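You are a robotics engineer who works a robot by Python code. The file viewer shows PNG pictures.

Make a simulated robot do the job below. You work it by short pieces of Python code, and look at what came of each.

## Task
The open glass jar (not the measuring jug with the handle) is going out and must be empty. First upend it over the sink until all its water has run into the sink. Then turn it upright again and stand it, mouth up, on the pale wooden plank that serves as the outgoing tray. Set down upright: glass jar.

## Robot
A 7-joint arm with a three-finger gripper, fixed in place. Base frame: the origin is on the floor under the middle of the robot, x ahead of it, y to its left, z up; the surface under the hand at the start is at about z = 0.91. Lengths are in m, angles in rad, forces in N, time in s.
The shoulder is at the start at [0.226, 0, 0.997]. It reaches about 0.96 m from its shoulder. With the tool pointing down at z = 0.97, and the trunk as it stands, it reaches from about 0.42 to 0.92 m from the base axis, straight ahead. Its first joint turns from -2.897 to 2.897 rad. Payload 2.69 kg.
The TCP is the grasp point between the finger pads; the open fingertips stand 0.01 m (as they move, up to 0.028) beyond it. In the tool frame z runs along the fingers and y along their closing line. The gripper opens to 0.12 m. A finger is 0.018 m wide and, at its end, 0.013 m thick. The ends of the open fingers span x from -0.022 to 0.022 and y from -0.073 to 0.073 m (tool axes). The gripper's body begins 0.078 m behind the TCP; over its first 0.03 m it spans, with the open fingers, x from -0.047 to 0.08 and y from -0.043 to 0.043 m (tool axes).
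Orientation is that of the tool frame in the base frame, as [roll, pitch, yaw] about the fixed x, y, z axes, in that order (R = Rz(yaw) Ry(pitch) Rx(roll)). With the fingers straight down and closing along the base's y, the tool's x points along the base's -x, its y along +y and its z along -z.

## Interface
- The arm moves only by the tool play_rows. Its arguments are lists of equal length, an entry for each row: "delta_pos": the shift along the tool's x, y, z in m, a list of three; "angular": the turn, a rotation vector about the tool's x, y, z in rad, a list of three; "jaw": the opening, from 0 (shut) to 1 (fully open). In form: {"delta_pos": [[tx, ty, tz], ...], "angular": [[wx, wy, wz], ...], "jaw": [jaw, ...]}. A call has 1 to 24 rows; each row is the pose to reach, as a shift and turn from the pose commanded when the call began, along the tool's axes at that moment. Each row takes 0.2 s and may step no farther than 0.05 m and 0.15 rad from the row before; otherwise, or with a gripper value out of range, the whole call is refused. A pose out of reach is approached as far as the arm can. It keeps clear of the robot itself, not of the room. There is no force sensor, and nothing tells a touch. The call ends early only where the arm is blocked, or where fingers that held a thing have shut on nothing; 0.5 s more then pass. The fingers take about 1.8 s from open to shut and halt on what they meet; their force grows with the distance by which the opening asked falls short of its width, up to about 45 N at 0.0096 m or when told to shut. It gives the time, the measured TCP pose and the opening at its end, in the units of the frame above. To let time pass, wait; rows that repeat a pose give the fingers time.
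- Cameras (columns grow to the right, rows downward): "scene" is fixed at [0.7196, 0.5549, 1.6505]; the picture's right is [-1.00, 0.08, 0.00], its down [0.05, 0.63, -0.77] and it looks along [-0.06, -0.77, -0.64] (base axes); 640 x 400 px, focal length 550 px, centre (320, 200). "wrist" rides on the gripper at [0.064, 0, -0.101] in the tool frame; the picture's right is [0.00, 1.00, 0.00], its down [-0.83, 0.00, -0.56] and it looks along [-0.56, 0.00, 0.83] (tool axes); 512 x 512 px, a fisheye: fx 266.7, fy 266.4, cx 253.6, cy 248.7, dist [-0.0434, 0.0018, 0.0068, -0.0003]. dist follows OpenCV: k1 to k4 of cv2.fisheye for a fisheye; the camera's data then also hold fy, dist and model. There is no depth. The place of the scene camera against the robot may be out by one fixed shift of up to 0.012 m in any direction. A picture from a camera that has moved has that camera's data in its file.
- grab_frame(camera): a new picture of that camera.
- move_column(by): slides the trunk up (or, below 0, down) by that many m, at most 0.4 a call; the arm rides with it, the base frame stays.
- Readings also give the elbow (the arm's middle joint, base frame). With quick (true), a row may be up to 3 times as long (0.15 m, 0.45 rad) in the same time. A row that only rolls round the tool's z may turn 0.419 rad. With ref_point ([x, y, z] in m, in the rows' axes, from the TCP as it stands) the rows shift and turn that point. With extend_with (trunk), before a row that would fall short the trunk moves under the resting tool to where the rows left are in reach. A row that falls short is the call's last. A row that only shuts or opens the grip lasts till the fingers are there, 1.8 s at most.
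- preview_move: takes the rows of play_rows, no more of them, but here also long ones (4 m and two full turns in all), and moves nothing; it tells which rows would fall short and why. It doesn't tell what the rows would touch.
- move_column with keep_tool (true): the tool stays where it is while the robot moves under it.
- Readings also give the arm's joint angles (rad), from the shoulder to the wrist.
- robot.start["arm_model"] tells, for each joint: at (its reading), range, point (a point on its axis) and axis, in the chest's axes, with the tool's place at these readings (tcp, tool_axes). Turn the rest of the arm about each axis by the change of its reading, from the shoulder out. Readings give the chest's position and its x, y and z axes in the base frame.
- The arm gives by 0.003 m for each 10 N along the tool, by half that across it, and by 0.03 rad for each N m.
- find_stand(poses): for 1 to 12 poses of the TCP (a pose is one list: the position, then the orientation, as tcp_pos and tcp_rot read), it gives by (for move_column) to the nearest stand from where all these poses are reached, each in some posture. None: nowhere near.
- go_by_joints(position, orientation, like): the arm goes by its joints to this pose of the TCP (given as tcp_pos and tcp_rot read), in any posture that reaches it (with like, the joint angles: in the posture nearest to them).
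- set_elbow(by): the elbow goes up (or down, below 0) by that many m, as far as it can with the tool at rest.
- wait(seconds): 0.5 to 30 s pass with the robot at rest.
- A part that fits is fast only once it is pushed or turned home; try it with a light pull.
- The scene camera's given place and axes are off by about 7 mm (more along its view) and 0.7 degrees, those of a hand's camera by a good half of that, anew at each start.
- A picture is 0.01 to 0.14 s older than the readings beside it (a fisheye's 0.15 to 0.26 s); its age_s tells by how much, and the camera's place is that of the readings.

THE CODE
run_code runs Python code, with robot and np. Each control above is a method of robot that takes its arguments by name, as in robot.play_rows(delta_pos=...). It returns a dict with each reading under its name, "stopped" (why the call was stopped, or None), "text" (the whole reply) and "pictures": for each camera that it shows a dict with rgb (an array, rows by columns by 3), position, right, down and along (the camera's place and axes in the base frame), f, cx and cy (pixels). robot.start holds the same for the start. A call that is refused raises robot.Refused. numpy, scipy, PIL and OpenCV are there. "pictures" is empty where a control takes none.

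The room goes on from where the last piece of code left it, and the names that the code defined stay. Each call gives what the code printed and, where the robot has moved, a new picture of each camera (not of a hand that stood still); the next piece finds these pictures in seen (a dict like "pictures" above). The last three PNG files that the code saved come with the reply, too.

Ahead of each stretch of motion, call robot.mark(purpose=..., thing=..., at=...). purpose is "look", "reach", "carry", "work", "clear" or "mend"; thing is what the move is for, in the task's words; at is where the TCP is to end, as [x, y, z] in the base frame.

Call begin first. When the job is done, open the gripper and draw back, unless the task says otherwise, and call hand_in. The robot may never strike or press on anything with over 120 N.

Request:
begin()

```text
The code runs in /workdir/runs/start0.
time: 0.0
tcp_pos: [0.4882, -0.1353, 1.1604]
tcp_rot: [-3.141, -0.001, -3.141]
finger_gap: 0.12
joint angles: [-0.752, 2.161, 0.789, 1.827, 0.71, 2.011, 1.614]
elbow: [0.4507, 0.1741, 1.218]
trunk travel left (down, up): [-0.574, 0.039]
chest position: [0.1246, 0.0007, 0.9978]
chest axes: [[1.0, -0.0004, 0.0], [0.0004, 1.0, 0.0], [0.0, 0.0, 1.0]]
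at 0 s; pictures: scene, wrist
```

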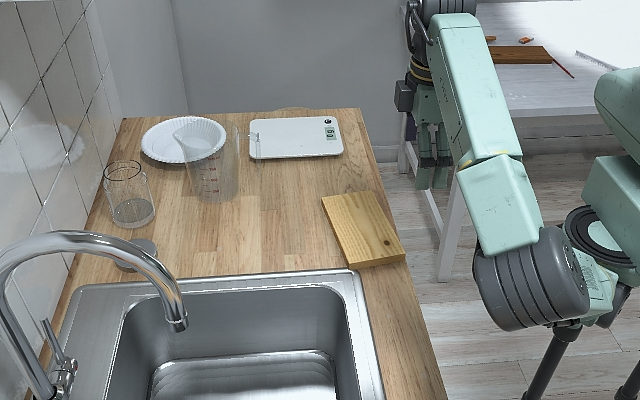

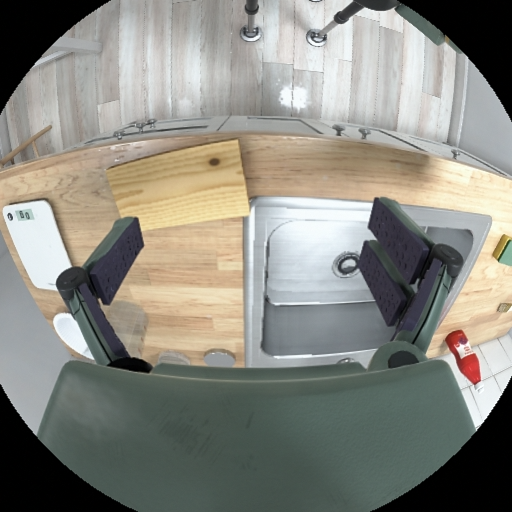

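```python
from PIL import Image
import cv2, json
s=robot.start
for k,v in s.items():
    if k!='pictures': print(k, v)
for c,p in s['pictures'].items():
    print(c,{k:v for k,v in p.items() if k!='rgb'})
P0=s['pictures']
def crop(p,box,sc,name):
    im=Image.fromarray(np.asarray(p['rgb']).astype(np.uint8)).crop(box)
    im=im.resize((int(im.width*sc),int(im.height*sc)),Image.BICUBIC); im.save(name)
crop(P0['scene'],(60,100,290,300),5,'a.png')
crop(P0['scene'],(0,0,640,400),2,'b.png')
crop(P0['wrist'],(0,100,512,400),3,'c.png')
```

```text
stopped None
text time: 0.0
tcp_pos: [0.4882, -0.1353, 1.1604]
tcp_rot: [-3.141, -0.001, -3.141]
finger_gap: 0.12
joint angles: [-0.752, 2.161, 0.789, 1.827, 0.71, 2.011, 1.614]
elbow: [0.4507, 0.1741, 1.218]
trunk travel left (down, up): [-0.574, 0.039]
chest position: [0.1246, 0.0007, 0.9978]
chest axes: [[1.0, -0.0004, 0.0], [0.0004, 1.0, 0.0], [0.0, 0.0, 1.0]]
time 0.0
tcp_pos [0.4882, -0.1353, 1.1604]
tcp_rot [-3.141, -0.001, -3.141]
finger_gap 0.12
joint angles [-0.752, 2.161, 0.789, 1.827, 0.71, 2.011, 1.614]
elbow [0.4507, 0.1741, 1.218]
trunk travel left (down, up) [-0.574, 0.039]
chest position [0.1246, 0.0007, 0.9978]
chest axes [[1.0, -0.0004, 0.0], [0.0004, 1.0, 0.0], [0.0, 0.0, 1.0]]
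arm_model {'at': [-0.75189, 2.16002, 0.78959, 1.82666, 0.71035, 2.00992, 1.61391], 'range': [[-2.86234, 2.86234], [-1.15192, 2.16421], [-2.56563, 2.56563], [0.03491, 2.56563], [-2.86234, 2.86234], [-2.00713, 2.00713], [-3.00197, 3.00197]], 'point': [[0.1, 0.0, 0.1], [0.1, 0.0, 0.0], [0.1656, 0.0613, 0.06], [0.3256, 0.1767, 0.2207], [0.3526, 0.0849, 0.2939], [0.3621, -0.1364, 0.3982], [0.3621, -0.1364, 0.3282]], 'axis': [[0.0, 0.0, -1.0], [0.683, -0.7305, 0.0], [0.6073, 0.5678, 0.5557], [0.7691, -0.2449, -0.5903], [0.0389, -0.904, 0.4257], [0.9991, 0.0428, -0.0003], [-0.0002, -0.0006, -1.0]], 'slides': [False, False, False, False, False, False, False], 'tcp': [0.3621, -0.1365, 0.1628], 'tool_axes': [[-1.0, 0.0002, 0.0002], [0.0002, 1.0, -0.0006], [-0.0002, -0.0006, -1.0]]}
scene {'position': array([0.7196, 0.5549, 1.6505]), 'right': array([-0.9966,  0.0828,  0.    ]), 'down': array([ 0.0527,  0.6348, -0.7709]), 'along': array([-0.0638, -0.7683, -0.637 ]), 'f': 549.5, 'cx': 320.0, 'cy': 200.0, 'age_s': 0.118}
wrist {'position': array([ 0.423 , -0.1373,  1.2627]), 'right': array([-2.3e-03,  1.0e+00, -8.0e-04]), 'down': array([0.8316, 0.0023, 0.5554]), 'along': array([ 5.554e-01,  6.000e-04, -8.316e-01]), 'f': 266.7, 'cx': 253.6, 'cy': 248.7, 'fy': 266.4, 'dist': array([-0.0434,  0.0018,  0.0068, -0.0003]), 'model': 'fisheye', 'age_s': 0.198}
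at 0 s; pictures: a.png, b.png, c.png
```

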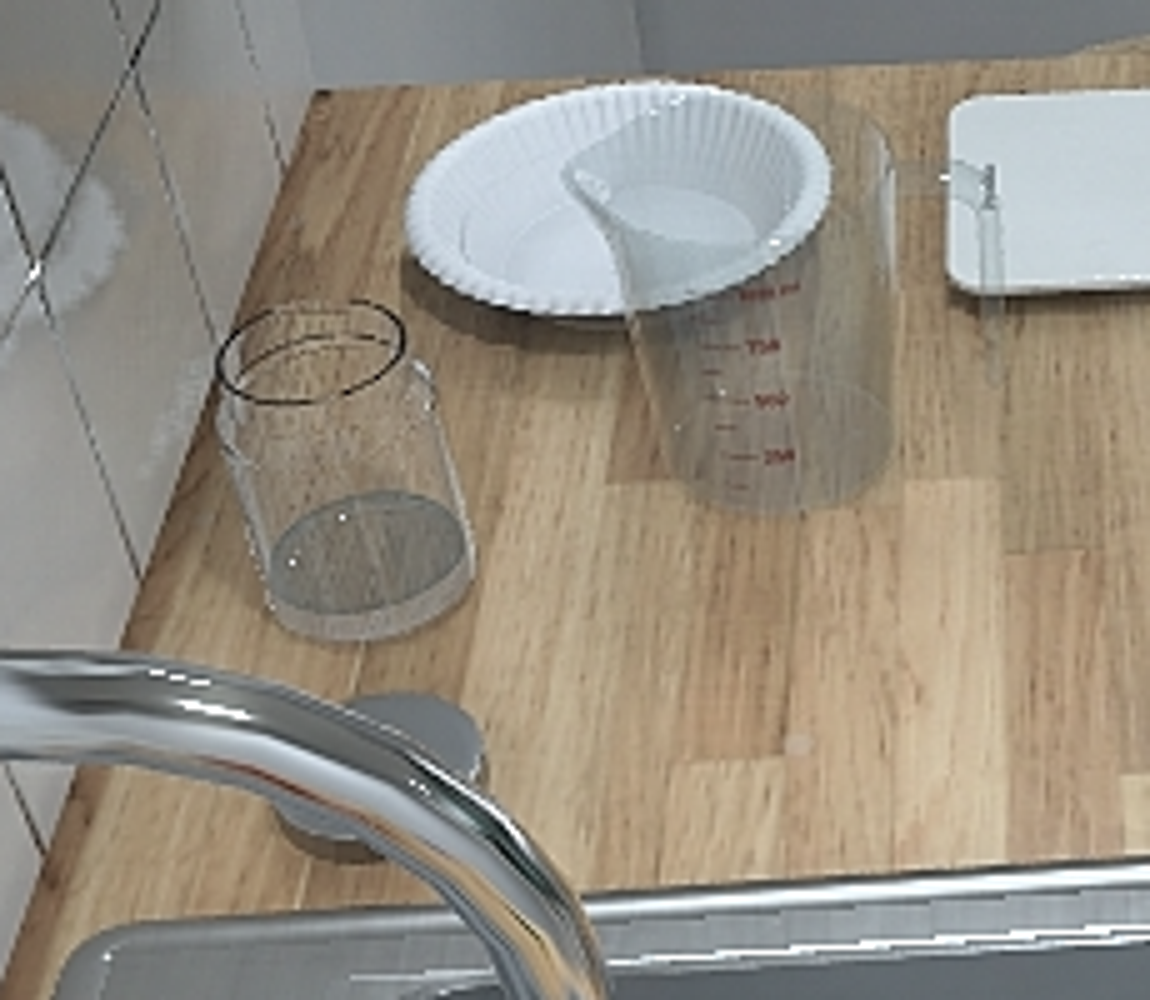

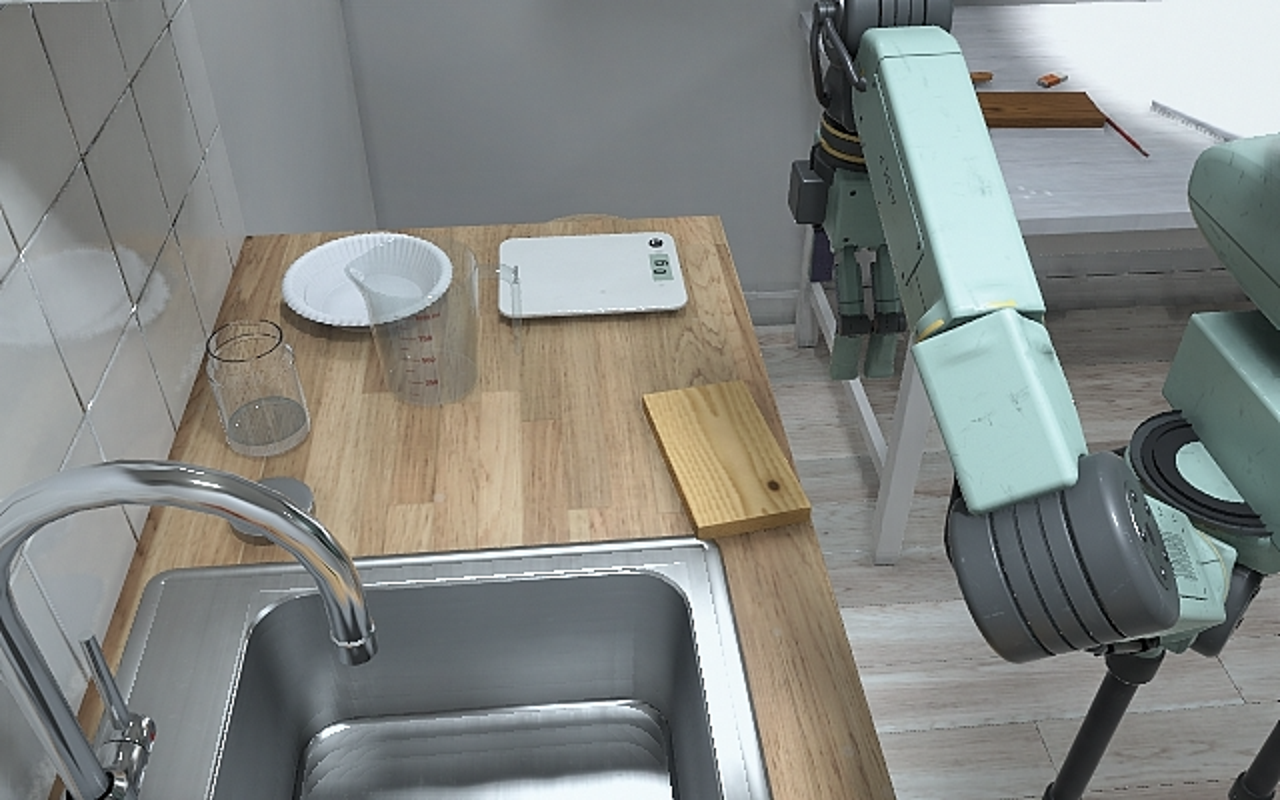

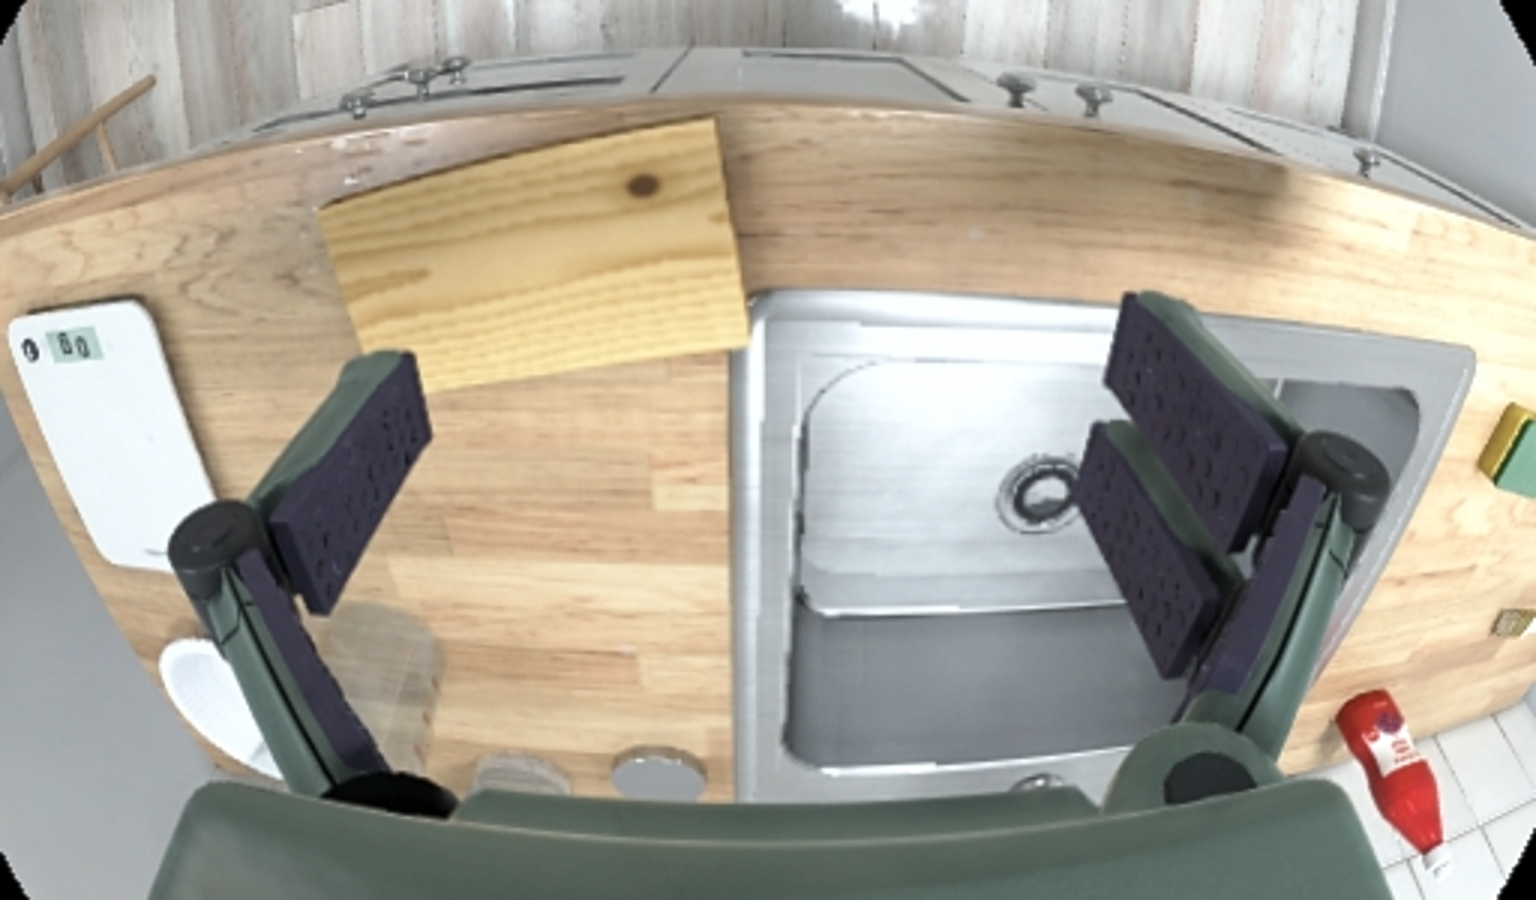

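```python
from scipy.spatial.transform import Rotation as Rot
from scipy.optimize import least_squares
np.set_printoptions(precision=4,suppress=True)
def ray(p,u,v):
    if p.get('model')=='fisheye':
        x=(u-p['cx'])/p['f']; y=(v-p['cy'])/p['fy']; td=np.hypot(x,y); k=p['dist']; t=td
        for i in range(30):
            t=td/(1+k[0]*t**2+k[1]*t**4+k[2]*t**6+k[3]*t**8)
        d=np.array([x/td*np.sin(t),y/td*np.sin(t),np.cos(t)])
    else:
        d=np.array([(u-p['cx'])/p['f'],(v-p['cy'])/p['f'],1.])
    w=d[0]*np.array(p['right'])+d[1]*np.array(p['down'])+d[2]*np.array(p['along'])
    return w/np.linalg.norm(w)
def proj(p,X):
    X=np.atleast_2d(X)-np.array(p['position'])
    x=X@np.array(p['right']);y=X@np.array(p['down']);z=X@np.array(p['along'])
    if p.get('model')=='fisheye':
        r=np.hypot(x,y);t=np.arctan2(r,z);k=p['dist']
        td=t*(1+k[0]*t**2+k[1]*t**4+k[2]*t**6+k[3]*t**8)
        return np.stack([p['cx']+p['f']*td*x/r,p['cy']+p['fy']*td*y/r],1)
    return np.stack([p['cx']+p['f']*x/z,p['cy']+p['f']*y/z],1)
def onz(p,u,v,z):
    d=ray(p,u,v);o=np.array(p['position']);return o+d*(z-o[2])/d[2]
def tri(obs):
    A=np.zeros((3,3));b=np.zeros(3)
    for p,u,v in obs:
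        d=ray(p,u,v);M=np.eye(3)-np.outer(d,d);A+=M;b+=M@np.array(p['position'])
    X=np.linalg.solve(A,b)
    return X,[np.round(proj(p,X)[0]-[u,v],1) for p,u,v in obs]
S,W=P0['scene'],P0['wrist']
for n,a,b in [('plank1',(810/2,508/2),(715/3,118/3+100)),('plank2',(697/2,527/2),(749/3,343/3+100)),('plank3',(745/2,380/2),(318/3,209/3+100)),('knot',(773/2,486/2),(643/3,186/3+100)),('scalebtn',(655/2,242/2),(30/3,350/3+100)),('lid',(60+378/5,100+762/5),(659/3,778/3+100)),('sinkcorner',(712/2,541/2),(765/3,295/3+100))]:
    print(n,tri([(S,*a),(W,*b)]))
for z in (0.89,0.90,0.91):
  print(z)
  for n,a in [('jarbase front',(60+370/5,100+642/5)),('jar water c',(60+370/5,100+553/5)),('jug base',(60+780/5,100+445/5)),('lid',(60+378/5,100+775/5)),('counter c1',(248/2,236/2)),('counter c2',(720/2,216/2)),('counter e',(890/2,798/2)),('wall',(60+120/5,100+640/5)),('basin1',(250/2,600/2)),('basin2',(690/2,570/2))]:
    print(n,onz(S,*a,z))
```

```text
plank1 (array([ 0.4922, -0.161 ,  0.9094]), [array([3.7, 1.6]), array([-2.5,  4.9])])
plank2 (array([ 0.6038, -0.146 ,  0.9084]), [array([2.4, 1.8]), array([-2. ,  3.2])])
plank3 (array([ 0.5225, -0.3777,  0.893 ]), [array([1.6, 1.6]), array([-1.8,  2.6])])
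knot (array([ 0.5229, -0.1946,  0.908 ]), [array([2.9, 1.7]), array([-2.3,  4. ])])
scalebtn (array([ 0.5934, -0.7225,  0.8694]), [array([-0.1, -0.6]), array([ 0.5, -0.4])])
lid (array([ 1.0113, -0.2243,  0.8952]), [array([0.5, 0.9]), array([-0.5,  0.6])])
sinkcorner (array([ 0.5872, -0.1395,  0.893 ]), [array([3.9, 2.6]), array([-2.9,  4.9])])
0.89
jarbase front [ 1.03  -0.303  0.89 ]
jar water c [ 1.0399 -0.3598  0.89  ]
jug base [ 0.871  -0.4199  0.89  ]
lid [ 1.0134 -0.2252  0.89  ]
counter c1 [ 1.1331 -0.7456  0.89  ]
counter c2 [ 0.5022 -0.7455  0.89  ]
counter e [0.4943 0.1236 0.89  ]
wall [ 1.1322 -0.3127  0.89  ]
basin1 [ 1.0126 -0.1125  0.89  ]
basin2 [ 0.618  -0.1152  0.89  ]
0.9
jarbase front [ 1.0259 -0.2917  0.9   ]
jar water c [ 1.0357 -0.3478  0.9   ]
jug base [ 0.869 -0.407  0.9  ]
lid [ 1.0096 -0.2149  0.9   ]
counter c1 [ 1.1277 -0.7285  0.9   ]
counter c2 [ 0.5051 -0.7284  0.9   ]
counter e [0.4973 0.1293 0.9   ]
wall [ 1.1268 -0.3013  0.9   ]
basin1 [ 1.0087 -0.1037  0.9   ]
basin2 [ 0.6194 -0.1064  0.9   ]
0.91
jarbase front [ 1.0218 -0.2804  0.91  ]
jar water c [ 1.0315 -0.3358  0.91  ]
jug base [ 0.867  -0.3942  0.91  ]
lid [ 1.0057 -0.2047  0.91  ]
counter c1 [ 1.1222 -0.7114  0.91  ]
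counter c2 [ 0.508  -0.7113  0.91  ]
counter e [0.5002 0.135  0.91  ]
wall [ 1.1213 -0.2899  0.91  ]
basin1 [ 1.0049 -0.095   0.91  ]
basin2 [ 0.6207 -0.0976  0.91  ]
at 0 s; pictures: none, as the robot has not moved
```

```python
from PIL import ImageDraw
def cropg(p,box,sc,name,step=10,pts=None,lines=None):
    im=Image.fromarray(np.asarray(p['rgb']).astype(np.uint8)).crop(box)
    im=im.resize((int(im.width*sc),int(im.height*sc)),Image.BICUBIC)
    d=ImageDraw.Draw(im)
    for u in range((box[0]//step+1)*step,box[2],step):
        x=(u-box[0])*sc; d.line([(x,0),(x,8)],fill=(255,0,0)); d.text((x+2,8),str(u),fill=(255,0,0))
    for v in range((box[1]//step+1)*step,box[3],step):
        y=(v-box[1])*sc; d.line([(0,y),(8,y)],fill=(255,0,0)); d.text((10,y-4),str(v),fill=(255,0,0))
    if pts is not None:
        for u,v in pts:
            x=(u-box[0])*sc;y=(v-box[1])*sc; d.ellipse([x-1.5,y-1.5,x+1.5,y+1.5],fill=(255,0,255))
    im.save(name)
cropg(S,(90,150,170,240),11,'a.png')
cropg(S,(300,60,480,290),5,'b.png')
cropg(W,(90,130,290,380),5,'c.png')
```

```text
at 0 s; pictures: a.png, b.png, c.png
```

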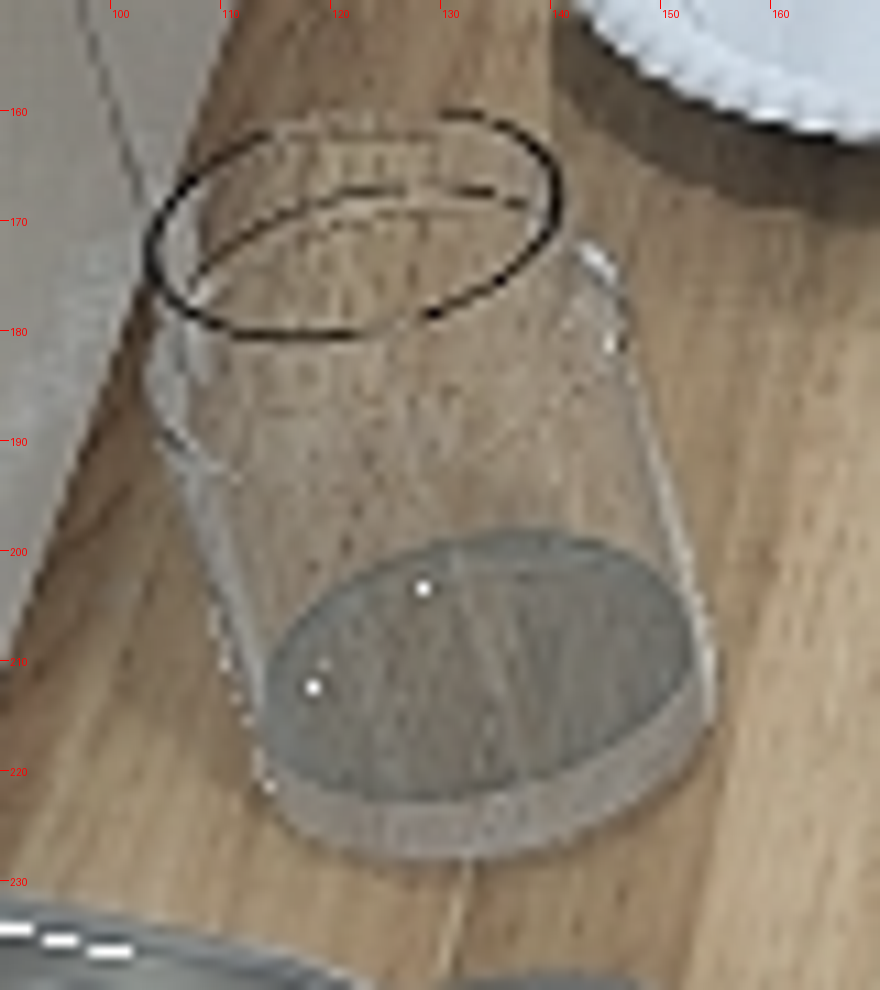

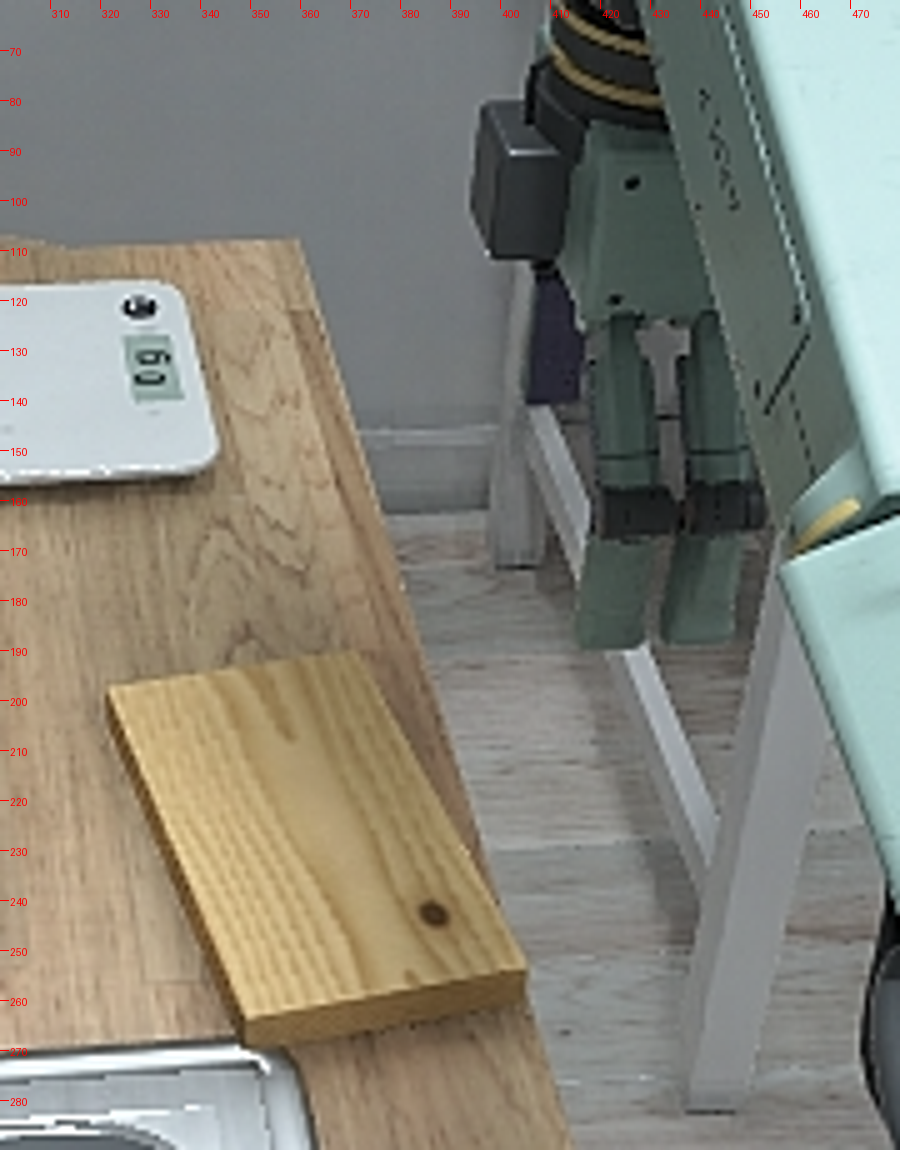

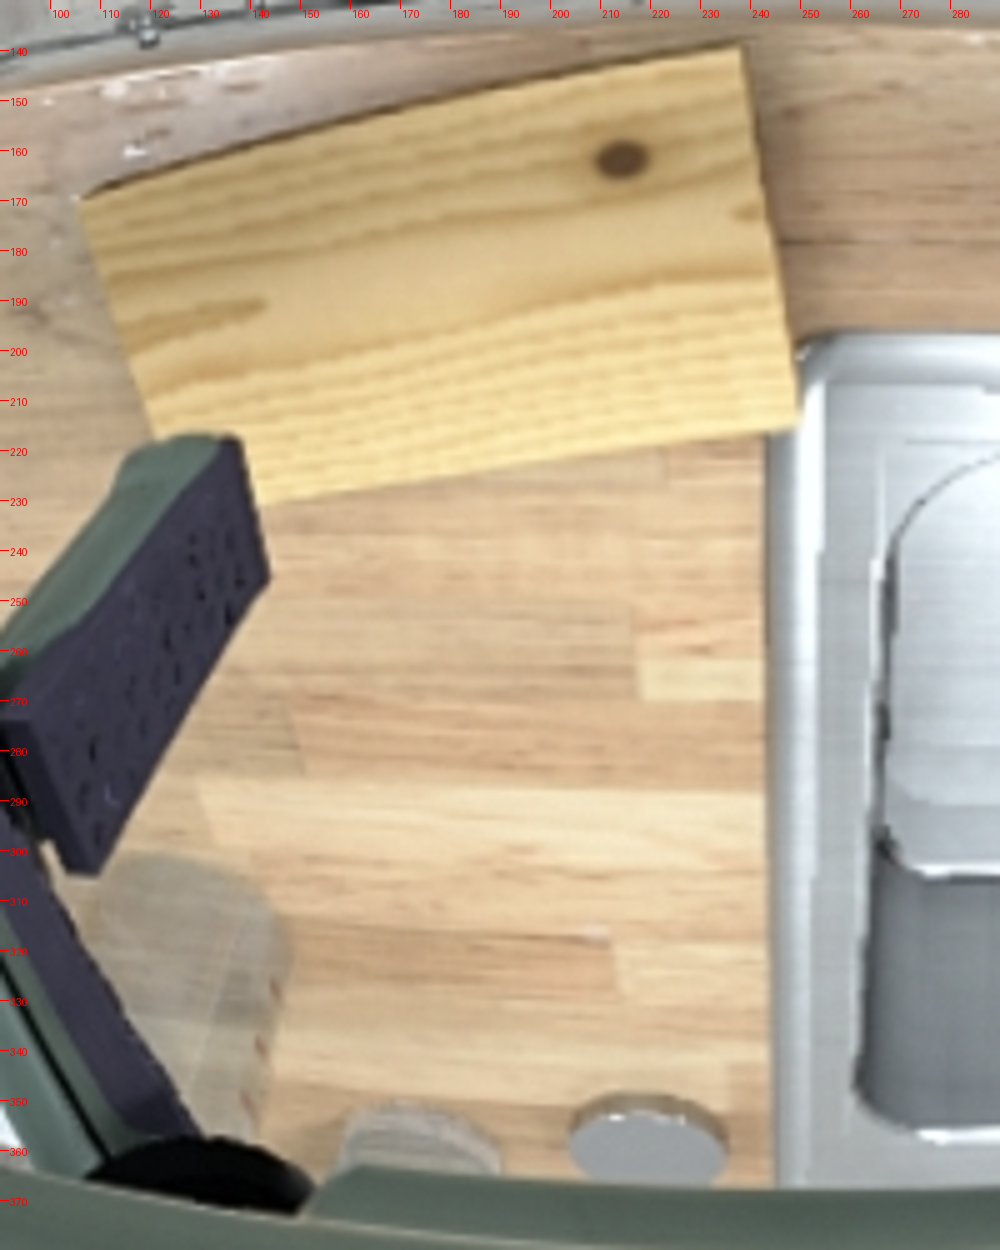

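```python
def Rof(rpy): return Rot.from_euler('xyz',rpy).as_matrix()
T=np.array(s['tcp_pos']);R=Rof(s['tcp_rot'])
for q in [(0.022,0.073,0.01),(-0.022,0.073,0.01),(0.022,0.06,0.01),(-0.022,0.06,0.01),(0.009,-0.06,0.01),(-0.009,-0.06,0.01),(0.015,-0.06,0.01),(-0.015,-0.06,0.01)]:
    print(q,proj(S,T+R@q),proj(W,T+R@q))
def rect(p,z,x0=0.45,x1=1.15,y0=-0.78,y1=0.5,res=0.001):
    xs=np.arange(x1,x0,-res);ys=np.arange(y1,y0,-res)
    X,Y=np.meshgrid(xs,ys,indexing='ij')
    uv=proj(p,np.stack([X.ravel(),Y.ravel(),np.full(X.size,z)],1)).astype(np.float32)-0.5
    im=cv2.remap(np.asarray(p['rgb']).astype(np.uint8),uv[:,0].reshape(X.shape),uv[:,1].reshape(X.shape),cv2.INTER_CUBIC)
    im=Image.fromarray(im);d=ImageDraw.Draw(im)
    for x in np.arange(np.ceil(x0*10)/10,x1,0.1):
        for y in np.arange(np.ceil(y0*10)/10,y1,0.1):
            c=((y1-y)/res,(x1-x)/res); d.line([(c[0]-4,c[1]),(c[0]+4,c[1])],fill=(255,0,0));d.line([(c[0],c[1]-4),(c[0],c[1]+4)],fill=(255,0,0)); d.text((c[0]+3,c[1]+2),'%.1f,%.1f'%(x,y),fill=(200,0,0))
    return im
rect(S,0.90).save('a.png');rect(W,0.90).save('b.png')
```

```text
(0.022, 0.073, 0.01) [[456.8632 186.6699]] [[401.0877 196.9607]]
(-0.022, 0.073, 0.01) [[427.4503 188.2386]] [[381.6301 266.1781]]
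(0.022, 0.06, 0.01) [[454.4675 181.2914]] [[379.9437 195.0414]]
(-0.022, 0.06, 0.01) [[425.4061 182.8225]] [[362.3357 266.6281]]
(0.009, -0.06, 0.01) [[427.1158 137.5745]] [[138.7937 217.64  ]]
(-0.009, -0.06, 0.01) [[416.4084 138.0818]] [[145.6979 247.2821]]
(0.015, -0.06, 0.01) [[430.679  137.4058]] [[136.5652 206.9884]]
(-0.015, -0.06, 0.01) [[412.8333 138.2511]] [[148.021 256.365]]
at 0 s; pictures: a.png, b.png
```

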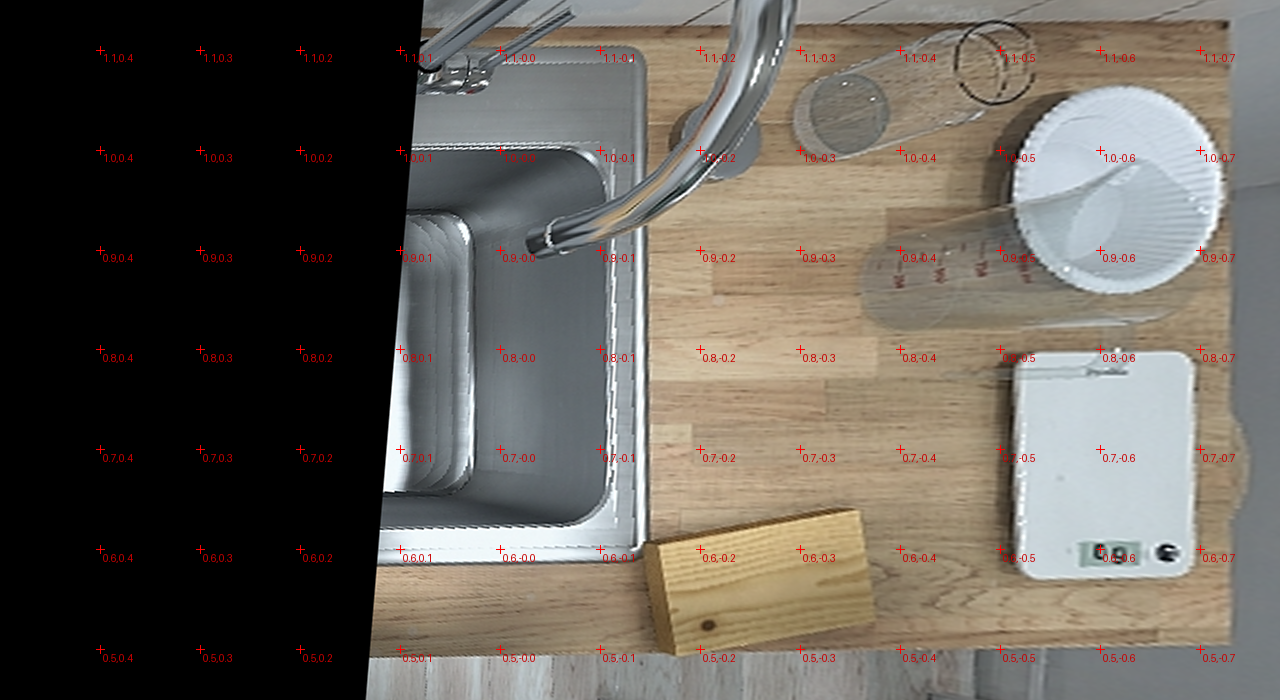

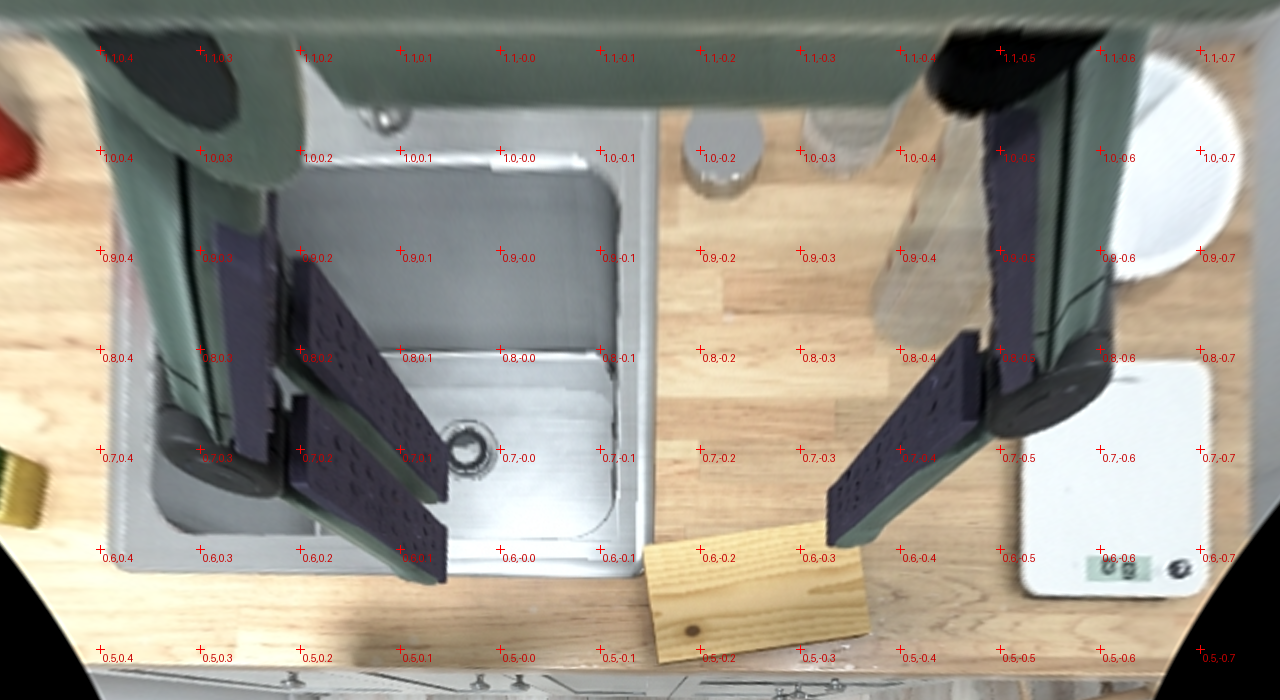

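```python
def r2px(p,u,v): return proj(p,[1.15-v*0.001,0.5-u*0.001,0.90])[0]
cpts=[((692,424),(699,438)),((713,294),(722,310)),((713,250),(722,267)),((877,378),(887,396)),((828,381),(836,399))]
cobs=[(r2px(S,*a),r2px(W,*b)) for a,b in cpts]
pobs=[((300+526/5,60+970/5),(90+743/5,130+45/5)),((300+245/5,60+1018/5),(90+800/5,130+428/5)),((300+358/5,60+650/5),(90+80/5,130+202/5)),((300+433/5,60+914/5),(90+622/5,130+160/5))]
fobs=[((300+139/5,60+307/5),r2px(W,1180,569))]
def adj(p,dx):
    q=dict(p);Rr=Rot.from_rotvec(dx[3:6]).as_matrix()
    q['position']=np.array(p['position'])+dx[:3]
    for k in('right','down','along'): q[k]=Rr@np.array(p[k])
    return q
def res(x):
    a=adj(S,x[:6]);b=adj(W,x[6:12]);zc,zp=x[12:14]
    r=list(x[:3]/0.009)+list(x[3:6]/0.008)+list(x[6:9]/0.003)+list(x[9:12]/0.005)
    for obs,z in((cobs,zc),(pobs,zp)):
        for u,w in obs: r+=list((onz(a,*u,z)-onz(b,*w,z))[:2]/0.0015)
    for u,w in fobs:
        X,_=tri([(a,*u),(b,*w)]); r+=list((proj(a,X)[0]-u)/0.7)+list((proj(b,X)[0]-w)/0.7)
    r+=list((proj(a,T+R@[0,0.071,0.01])[0]-[430.8,189])/[1,2])
    r+=list((proj(a,T+R@[0,-0.06,0.01])[0]-[411.2,140.3])/[1,1.5])
    r+=list((proj(b,T+R@[0.009,-0.06,0.01])[0]-[138,217.6])/2)
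    r+=list((proj(b,T+R@[-0.009,-0.06,0.01])[0]-[144,245.5])/2)
    r+=list((proj(b,T+R@[0.022,0.06,0.01])[0]-[375,197.5])/3)
    # plank bottom corner on the counter
    r+=list((onz(a,300+526/5,60+970/5,zp)-onz(a,300+524/5,60+1001/5,zc))[:2]/0.002)
    return np.array(r)
o=least_squares(res,np.r_[np.zeros(12),0.9,0.915]);print(o.x,o.cost,np.sqrt(np.diag(np.linalg.inv(o.jac.T@o.jac))))
dS=o.x[:6];S1=adj(S,dS);W1=adj(W,o.x[6:12]);zc,zp=o.x[12:14]
for u in [(300+526/5,60+970/5),(300+245/5,60+1018/5),(300+358/5,60+650/5),(300+108/5,60+688/5)]: print('plank',onz(S1,*u,zp))
c=lambda L:[(90+u/11,150+v/11) for u,v in L]
rim=c([(150,255),(185,183),(265,135),(450,114),(520,135),(560,195),(525,262),(440,314),(300,336),(200,322),(160,292)])
bot=c([(275,820),(340,853),(440,863),(540,845),(640,800),(700,752),(717,712)])
wat=c([(265,715),(300,625),(400,558),(530,530),(640,555),(697,635),(640,722),(530,778),(400,801),(300,778)])
def circ(p,L,z):
    Q=np.array([onz(p,*u,z)[:2] for u in L])
    o=least_squares(lambda x:np.linalg.norm(Q-x[:2],axis=1)-x[2],np.r_[Q.mean(0),0.04]);return o.x
print('bot',circ(S1,bot,zc+0.002))
for h in(0.005,0.01,0.015,0.02): print('wat',h,circ(S1,wat,zc+h))
for h in(0.10,0.11,0.115,0.12,0.13): print('rim',h,circ(S1,rim,zc+h))
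```

```text
[-0.0064  0.0016  0.0009 -0.0057  0.0002 -0.0142 -0.0013  0.0009  0.0011
  0.0013 -0.0051  0.0054  0.9057  0.9249] 8.454792771912622 [0.0047 0.0067 0.0061 0.004  0.0043 0.0045 0.001  0.001  0.0014 0.004
 0.0038 0.0042 0.0036 0.0033]
plank [ 0.4845 -0.155   0.9249]
plank [ 0.5922 -0.1406  0.9249]
plank [ 0.5142 -0.3518  0.9249]
plank [ 0.6231 -0.3365  0.9249]
bot [ 1.0132 -0.3415  0.0446]
wat 0.005 [ 1.0156 -0.3506  0.0394]
wat 0.01 [ 1.0136 -0.3445  0.0391]
wat 0.015 [ 1.0116 -0.3384  0.0388]
wat 0.02 [ 1.0095 -0.3323  0.0386]
rim 0.1 [ 1.0195 -0.3624  0.0356]
rim 0.11 [ 1.0147 -0.3482  0.0351]
rim 0.115 [ 1.0123 -0.3411  0.0348]
rim 0.12 [ 1.01   -0.334   0.0345]
rim 0.13 [ 1.0052 -0.3198  0.034 ]
at 0 s; pictures: none, as the robot has not moved
```

```python
AM=s['arm_model'];q0=np.array(AM['at']);rng=np.array(AM['range']);PT=np.array(AM['point']);AX=np.array(AM['axis']);AX/=np.linalg.norm(AX,axis=1)[:,None]
chest=np.array(s['chest position'])
def fk(q,ch=None):
    ch=chest if ch is None else ch
    Rm=np.eye(3);t=np.zeros(3);pts=[]
    for i in range(7):
        pts.append(Rm@PT[i]+t+ch)
        Ri=Rot.from_rotvec(AX[i]*(q[i]-q0[i])).as_matrix()
        t=t+Rm@(PT[i]-Ri@PT[i]);Rm=Rm@Ri
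    return Rm@np.array(AM['tcp'])+t+ch,Rm@np.array(AM['tool_axes']).T,np.array(pts)
def side(yaw,pit,roll=0):
    y,p,r=np.radians([yaw,pit,roll])
    z=np.array([np.cos(y)*np.cos(p),np.sin(y)*np.cos(p),-np.sin(p)]);x=np.array([np.cos(y)*np.sin(p),np.sin(y)*np.sin(p),np.cos(p)])
    return np.stack([x,np.cross(z,x),z],1)@Rot.from_rotvec([0,0,r]).as_matrix()
def ik(p,Rt,ql,w=0.003,ez=None):
    def f(q):
        a,b,c=fk(q);r=np.r_[a-p,0.3*Rot.from_matrix(b@Rt.T).as_rotvec(),w*(q-ql)]
        return r if ez is None else np.r_[r,0.2*(c[3,2]-ez)]
    o=least_squares(f,np.clip(ql,rng[:,0]+1e-3,rng[:,1]-1e-3),bounds=(rng[:,0],rng[:,1]));return o.x,np.linalg.norm(o.fun[:6])
def ony(p,u,v,y):
    d=ray(p,u,v);o=np.array(p['position']);return o+d*(y-o[1])/d[1]
for y in(0.08,0.118,0.15): print('tap',y,ony(S1,179,328,y),ony(S1,70,238,y),ony(S1,50,398,y))
jb=[(60+u/5,100+v/5) for u,v in[(675,470),(720,508),(790,517),(850,500),(890,460)]]
print('jugbase',circ(S1,jb,zc))
jt=[(60+u/5,100+v/5) for u,v in[(660,105),(775,243),(700,245),(892,160),(850,105),(860,215)]]
for h in(.13,.15,.17):print('jugtop',h,circ(S1,jt,zc+h),onz(S1,60+562/5,100+172/5,zc+h),onz(S1,60+995/5,100+170/5,zc+h-.01))
J=np.array([1.013,-0.341,0.975])
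for ql in([0,2,1.2,1,0,-0.5,-1.5],[0,2,1.2,1,-2,0.5,1.5],[0,2,1.2,1,2.5,0.5,1.5]):
    q=np.array(ql,float);print()
    for n,p,Rt in[('pre',J-0.13*side(-35,12)[:,2],side(-35,12)),('grasp',J,side(-35,12)),('mid',[0.89,-0.17,1.04],side(-35,12)),('pour',[0.76,0.0,1.04],side(-35,12)),('mid',[0.65,-0.12,1.04],side(-55,12)),('place',[0.553,-0.246,0.995],side(-80,12))]:
        q,e=ik(np.array(p),Rt,q);print(n,q,round(e,4),fk(q)[2][3],fk(q)[2][5])
```

```text
tap 0.08 [0.8562 0.08   1.0548] [0.9492 0.08   1.2278] [1.0646 0.08   0.9175]
tap 0.118 [0.8448 0.118  1.1024] [0.9304 0.118  1.2616] [1.0365 0.118  0.976 ]
tap 0.15 [0.8352 0.15   1.1424] [0.9146 0.15   1.29  ] [1.0129 0.15   1.0253]
jugbase [ 0.8462 -0.4102  0.048 ]
jugtop 0.13 [ 0.8499 -0.4366  0.0626] [ 0.9243 -0.4379  1.0357] [ 0.746  -0.4378  1.0257]
jugtop 0.15 [ 0.8454 -0.4044  0.0606] [ 0.9174 -0.4056  1.0557] [ 0.7449 -0.406   1.0457]
jugtop 0.17 [ 0.841  -0.3721  0.0586] [ 0.9106 -0.3733  1.0757] [ 0.7439 -0.3742  1.0657]

pre [ 0.182   0.8049  0.113   1.745  -0.3874 -1.1963 -3.002 ] 0.0001 [ 0.5029 -0.0545  0.7735] [ 0.7203 -0.136   1.051 ]
grasp [ 0.2654  1.0209  0.1264  1.1898 -0.3921 -0.8625 -2.929 ] 0.0 [ 0.5372 -0.0889  0.8395] [ 0.8243 -0.2089  1.0239]
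mid [ 0.0407  0.8298  0.0491  1.8601 -0.5441 -1.3727 -2.9406] 0.0 [ 0.5136 -0.0128  0.7808] [ 0.7014 -0.0379  1.0889]
pour [-0.2231  0.7062 -0.1508  2.2248 -0.8954 -1.727  -2.9065] 0.0 [0.4771 0.0634 0.7465] [0.5714 0.1321 1.0889]
mid [ 0.0785  0.6758 -0.3126  2.4371 -1.0839 -1.9298 -3.002 ] 0.0001 [ 0.476  -0.0082  0.7379] [0.518  0.0686 1.0889]
place [ 0.2738  0.4874 -0.2134  2.5036 -1.26   -1.8306 -2.955 ] 0.0 [ 0.4182 -0.0459  0.6959] [ 0.513  -0.0192  1.0439]

pre [-0.6096  1.7621  1.5962  1.7449 -0.5024 -0.5335  1.8184] 0.0002 [0.5347 0.1742 1.0654] [ 0.7204 -0.1359  1.0511]
grasp [-0.2503  1.7302  1.7348  1.1899 -0.6031 -0.325   1.9182] 0.0001 [0.5784 0.0552 1.0493] [ 0.8244 -0.2089  1.0239]
mid [-0.8739  1.8815  1.565   1.86   -0.6634 -0.3817  1.8806] 0.0 [0.4716 0.2408 1.1081] [ 0.7015 -0.0379  1.089 ]
pour [-1.5325  1.9824  1.4957  2.2248 -0.694  -0.0631  1.8781] 0.0 [0.2724 0.3279 1.1443] [0.5714 0.1321 1.089 ]
mid [-1.5404  2.0139  1.4026  2.4372 -0.6956  0.0752  1.8672] 0.0 [0.2692 0.3222 1.1575] [0.518  0.0686 1.089 ]
place [-1.2194  1.9358  1.5191  2.5037 -0.6153  0.1427  1.9549] 0.0 [0.3732 0.3037 1.128 ] [ 0.5131 -0.0192  1.044 ]

pre [-0.1804  0.9082  0.5995  1.7445  2.6308  1.0684 -0.1506] 0.0001 [0.525  0.0353 0.7993] [ 0.7203 -0.136   1.051 ]
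grasp [ 0.0164  1.1036  0.5951  1.1893  2.6015  0.7567 -0.0744] 0.0 [ 0.5588 -0.0246  0.8617] [ 0.8243 -0.2089  1.024 ]
mid [-0.3485  0.9211  0.5354  1.8596  2.4387  1.1895 -0.0625] 0.0 [0.5174 0.0879 0.8042] [ 0.7014 -0.038   1.089 ]
pour [-0.693   0.7396  0.3597  2.2244  2.0866  1.4686  0.0608] 0.0 [0.4379 0.1617 0.7541] [0.5714 0.132  1.089 ]
mid [-0.6228  0.6973  0.4037  2.4369  1.8667  1.5224 -0.0295] 0.0 [0.4406 0.1388 0.7427] [0.5179 0.0686 1.089 ]
place [-0.4666  0.5553  0.5598  2.5034  1.7514  1.4731  0.097 ] 0.0 [0.4252 0.0808 0.7077] [ 0.513  -0.0193  1.044 ]
at 0 s; pictures: none, as the robot has not moved
```

```python
for w in(0.01,0.015,0.02): print(w,R.T@(ony(S1,401.5,90.5,T[1]+w)-T),R.T@(ony(S1,396.5,80.5,T[1]-w)-T),R.T@(ony(S1,398,111.5,T[1]+w)-T))
def rpy(Rm): return Rot.from_matrix(Rm).as_euler('xyz')
Rg=side(-35,12)
pre=J-0.14*Rg[:,2]+[0,0,0.02]
q=np.array([-0.55,2.0,1.9,1.745,-0.5,-0.6,1.6])
qpre,e=ik(pre,Rg,q,ez=1.18);print(pre,qpre,e,fk(qpre)[2][3])
for t in np.linspace(0,1,11):
    a,b,c=fk(q0+(qpre-q0)*t);print(round(t,1),a,'z',b[:,2],'x',b[:,0],'el',c[3],'wr',c[5])
q=qpre
for n,p,Rt in[('grasp',J,Rg),('mid',[0.89,-0.17,1.04],side(-30,12)),('pour',[0.76,0.0,1.04],side(-25,12)),('mid',[0.65,-0.12,1.04],side(-50,12)),('place',[0.553,-0.246,0.995],side(-85,12)),('back',[0.545,-0.146,1.03],side(-85,12))]:
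    q,e=ik(np.array(p),Rt,q);print(n,q,round(e,4),fk(q)[2][3],fk(q)[2][5])
print(robot.find_stand(poses=[list(pre)+list(rpy(Rg)),list(J)+list(rpy(Rg)),[0.76,0,1.04]+list(rpy(Rg)),[0.76,0,1.04]+list(rpy(side(-35,0,-175))),[0.553,-0.246,0.995]+list(rpy(side(-85,12)))]))
```

```text
0.01 [-0.0434  0.0099 -0.1214] [-0.0469 -0.0101 -0.1268] [-0.0454  0.0099 -0.0878]
0.015 [-0.0448  0.0149 -0.1241] [-0.0456 -0.0151 -0.1242] [-0.0467  0.0149 -0.0907]
0.02 [-0.0461  0.0199 -0.1268] [-0.0444 -0.0201 -0.1216] [-0.0481  0.0199 -0.0937]
[ 0.9008 -0.2625  1.0241] [-0.5869  2.1246  1.8562  1.7703 -0.2389 -0.4059  1.1783] 9.341890354762397e-05 [0.5026 0.1449 1.1787]
0.0 [ 0.4867 -0.1358  1.1606] z [-0.0002 -0.0006 -1.    ] x [-1.      0.0002  0.0002] el [0.4502 0.1774 1.2185] wr [ 0.4867 -0.1357  1.396 ]
0.1 [ 0.4866 -0.1919  1.142 ] z [-0.1349 -0.1898 -0.9725] x [-0.9875 -0.0555  0.1478] el [0.4565 0.1734 1.2152] wr [ 0.5183 -0.1473  1.3709]
0.2 [ 0.4915 -0.2456  1.133 ] z [-0.2416 -0.3792 -0.8932] x [-0.9444 -0.1197  0.3062] el [0.4626 0.1695 1.2116] wr [ 0.5483 -0.1564  1.3433]
0.3 [ 0.5067 -0.2949  1.1315] z [-0.297  -0.5607 -0.7729] x [-0.865  -0.1848  0.4665] el [0.4685 0.1657 1.2078] wr [ 0.5766 -0.1629  1.3135]
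0.4 [ 0.5358 -0.337   1.1336] z [-0.285  -0.7232 -0.6291] x [-0.7481 -0.2425  0.6176] el [0.4741 0.1622 1.2039] wr [ 0.6029 -0.1668  1.2817]
0.5 [ 0.5801 -0.3686  1.1348] z [-0.1996 -0.8526 -0.4829] x [-0.5985 -0.2841  0.7491] el [0.4796 0.1588 1.1998] wr [ 0.6271 -0.1679  1.2485]
0.6 [ 0.6381 -0.3859  1.1306] z [-0.0463 -0.9339 -0.3545] x [-0.4265 -0.3025  0.8524] el [0.4847 0.1557 1.1957] wr [ 0.649  -0.1661  1.2142]
0.7 [ 0.7057 -0.3857  1.1178] z [ 0.1581 -0.9526 -0.2598] x [-0.2472 -0.2929  0.9236] el [0.4896 0.1527 1.1914] wr [ 0.6685 -0.1615  1.179 ]
0.8 [ 0.7769 -0.3654  1.0949] z [ 0.3882 -0.8982 -0.2064] x [-0.0777 -0.2551  0.9638] el [0.4942 0.1499 1.1872] wr [ 0.6856 -0.154   1.1436]
0.9 [ 0.8444 -0.324   1.0627] z [ 0.613  -0.7662 -0.1928] x [ 0.0656 -0.1939  0.9788] el [0.4986 0.1473 1.1829] wr [ 0.7002 -0.1436  1.1081]
1.0 [ 0.9008 -0.2625  1.0241] z [ 0.8013 -0.5609 -0.2082] x [ 0.1705 -0.1194  0.9781] el [0.5026 0.1449 1.1787] wr [ 0.7122 -0.1304  1.0732]
grasp [-0.1857  1.9192  2.0472  1.1899 -0.2601 -0.237   1.2554] 0.0001 [0.5683 0.0333 1.1055] [ 0.8244 -0.2089  1.024 ]
mid [-0.8254  2.1615  1.7722  1.893  -0.2505 -0.3968  1.1852] 0.0 [0.4555 0.1998 1.1925] [ 0.6907 -0.0549  1.089 ]
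pour [-1.5295  2.1023  1.5002  2.3184 -0.1737 -0.3071  1.2194] 0.0 [0.2725 0.308  1.1824] [0.5514 0.0973 1.089 ]
mid [-1.5469  2.0086  1.3701  2.4901 -0.1267 -0.0674  1.2592] 0.0 [0.2669 0.3228 1.1568] [0.502  0.0564 1.089 ]
place [-1.1923  1.8396  1.5077  2.4445 -0.0158  0.2409  1.4098] 0.0 [0.3854 0.3096 1.0956] [ 0.5329 -0.0166  1.044 ]
back [-1.5223  1.8244  1.3898  2.4147 -0.0314  0.5887  1.3835] 0.0 [0.2761 0.3455 1.0943] [0.525  0.0834 1.079 ]
{'stopped': None, 'text': 'by: 0.0', 'by': 0.0, 'pictures': {}}
at 0 s; pictures: scene, wrist
```

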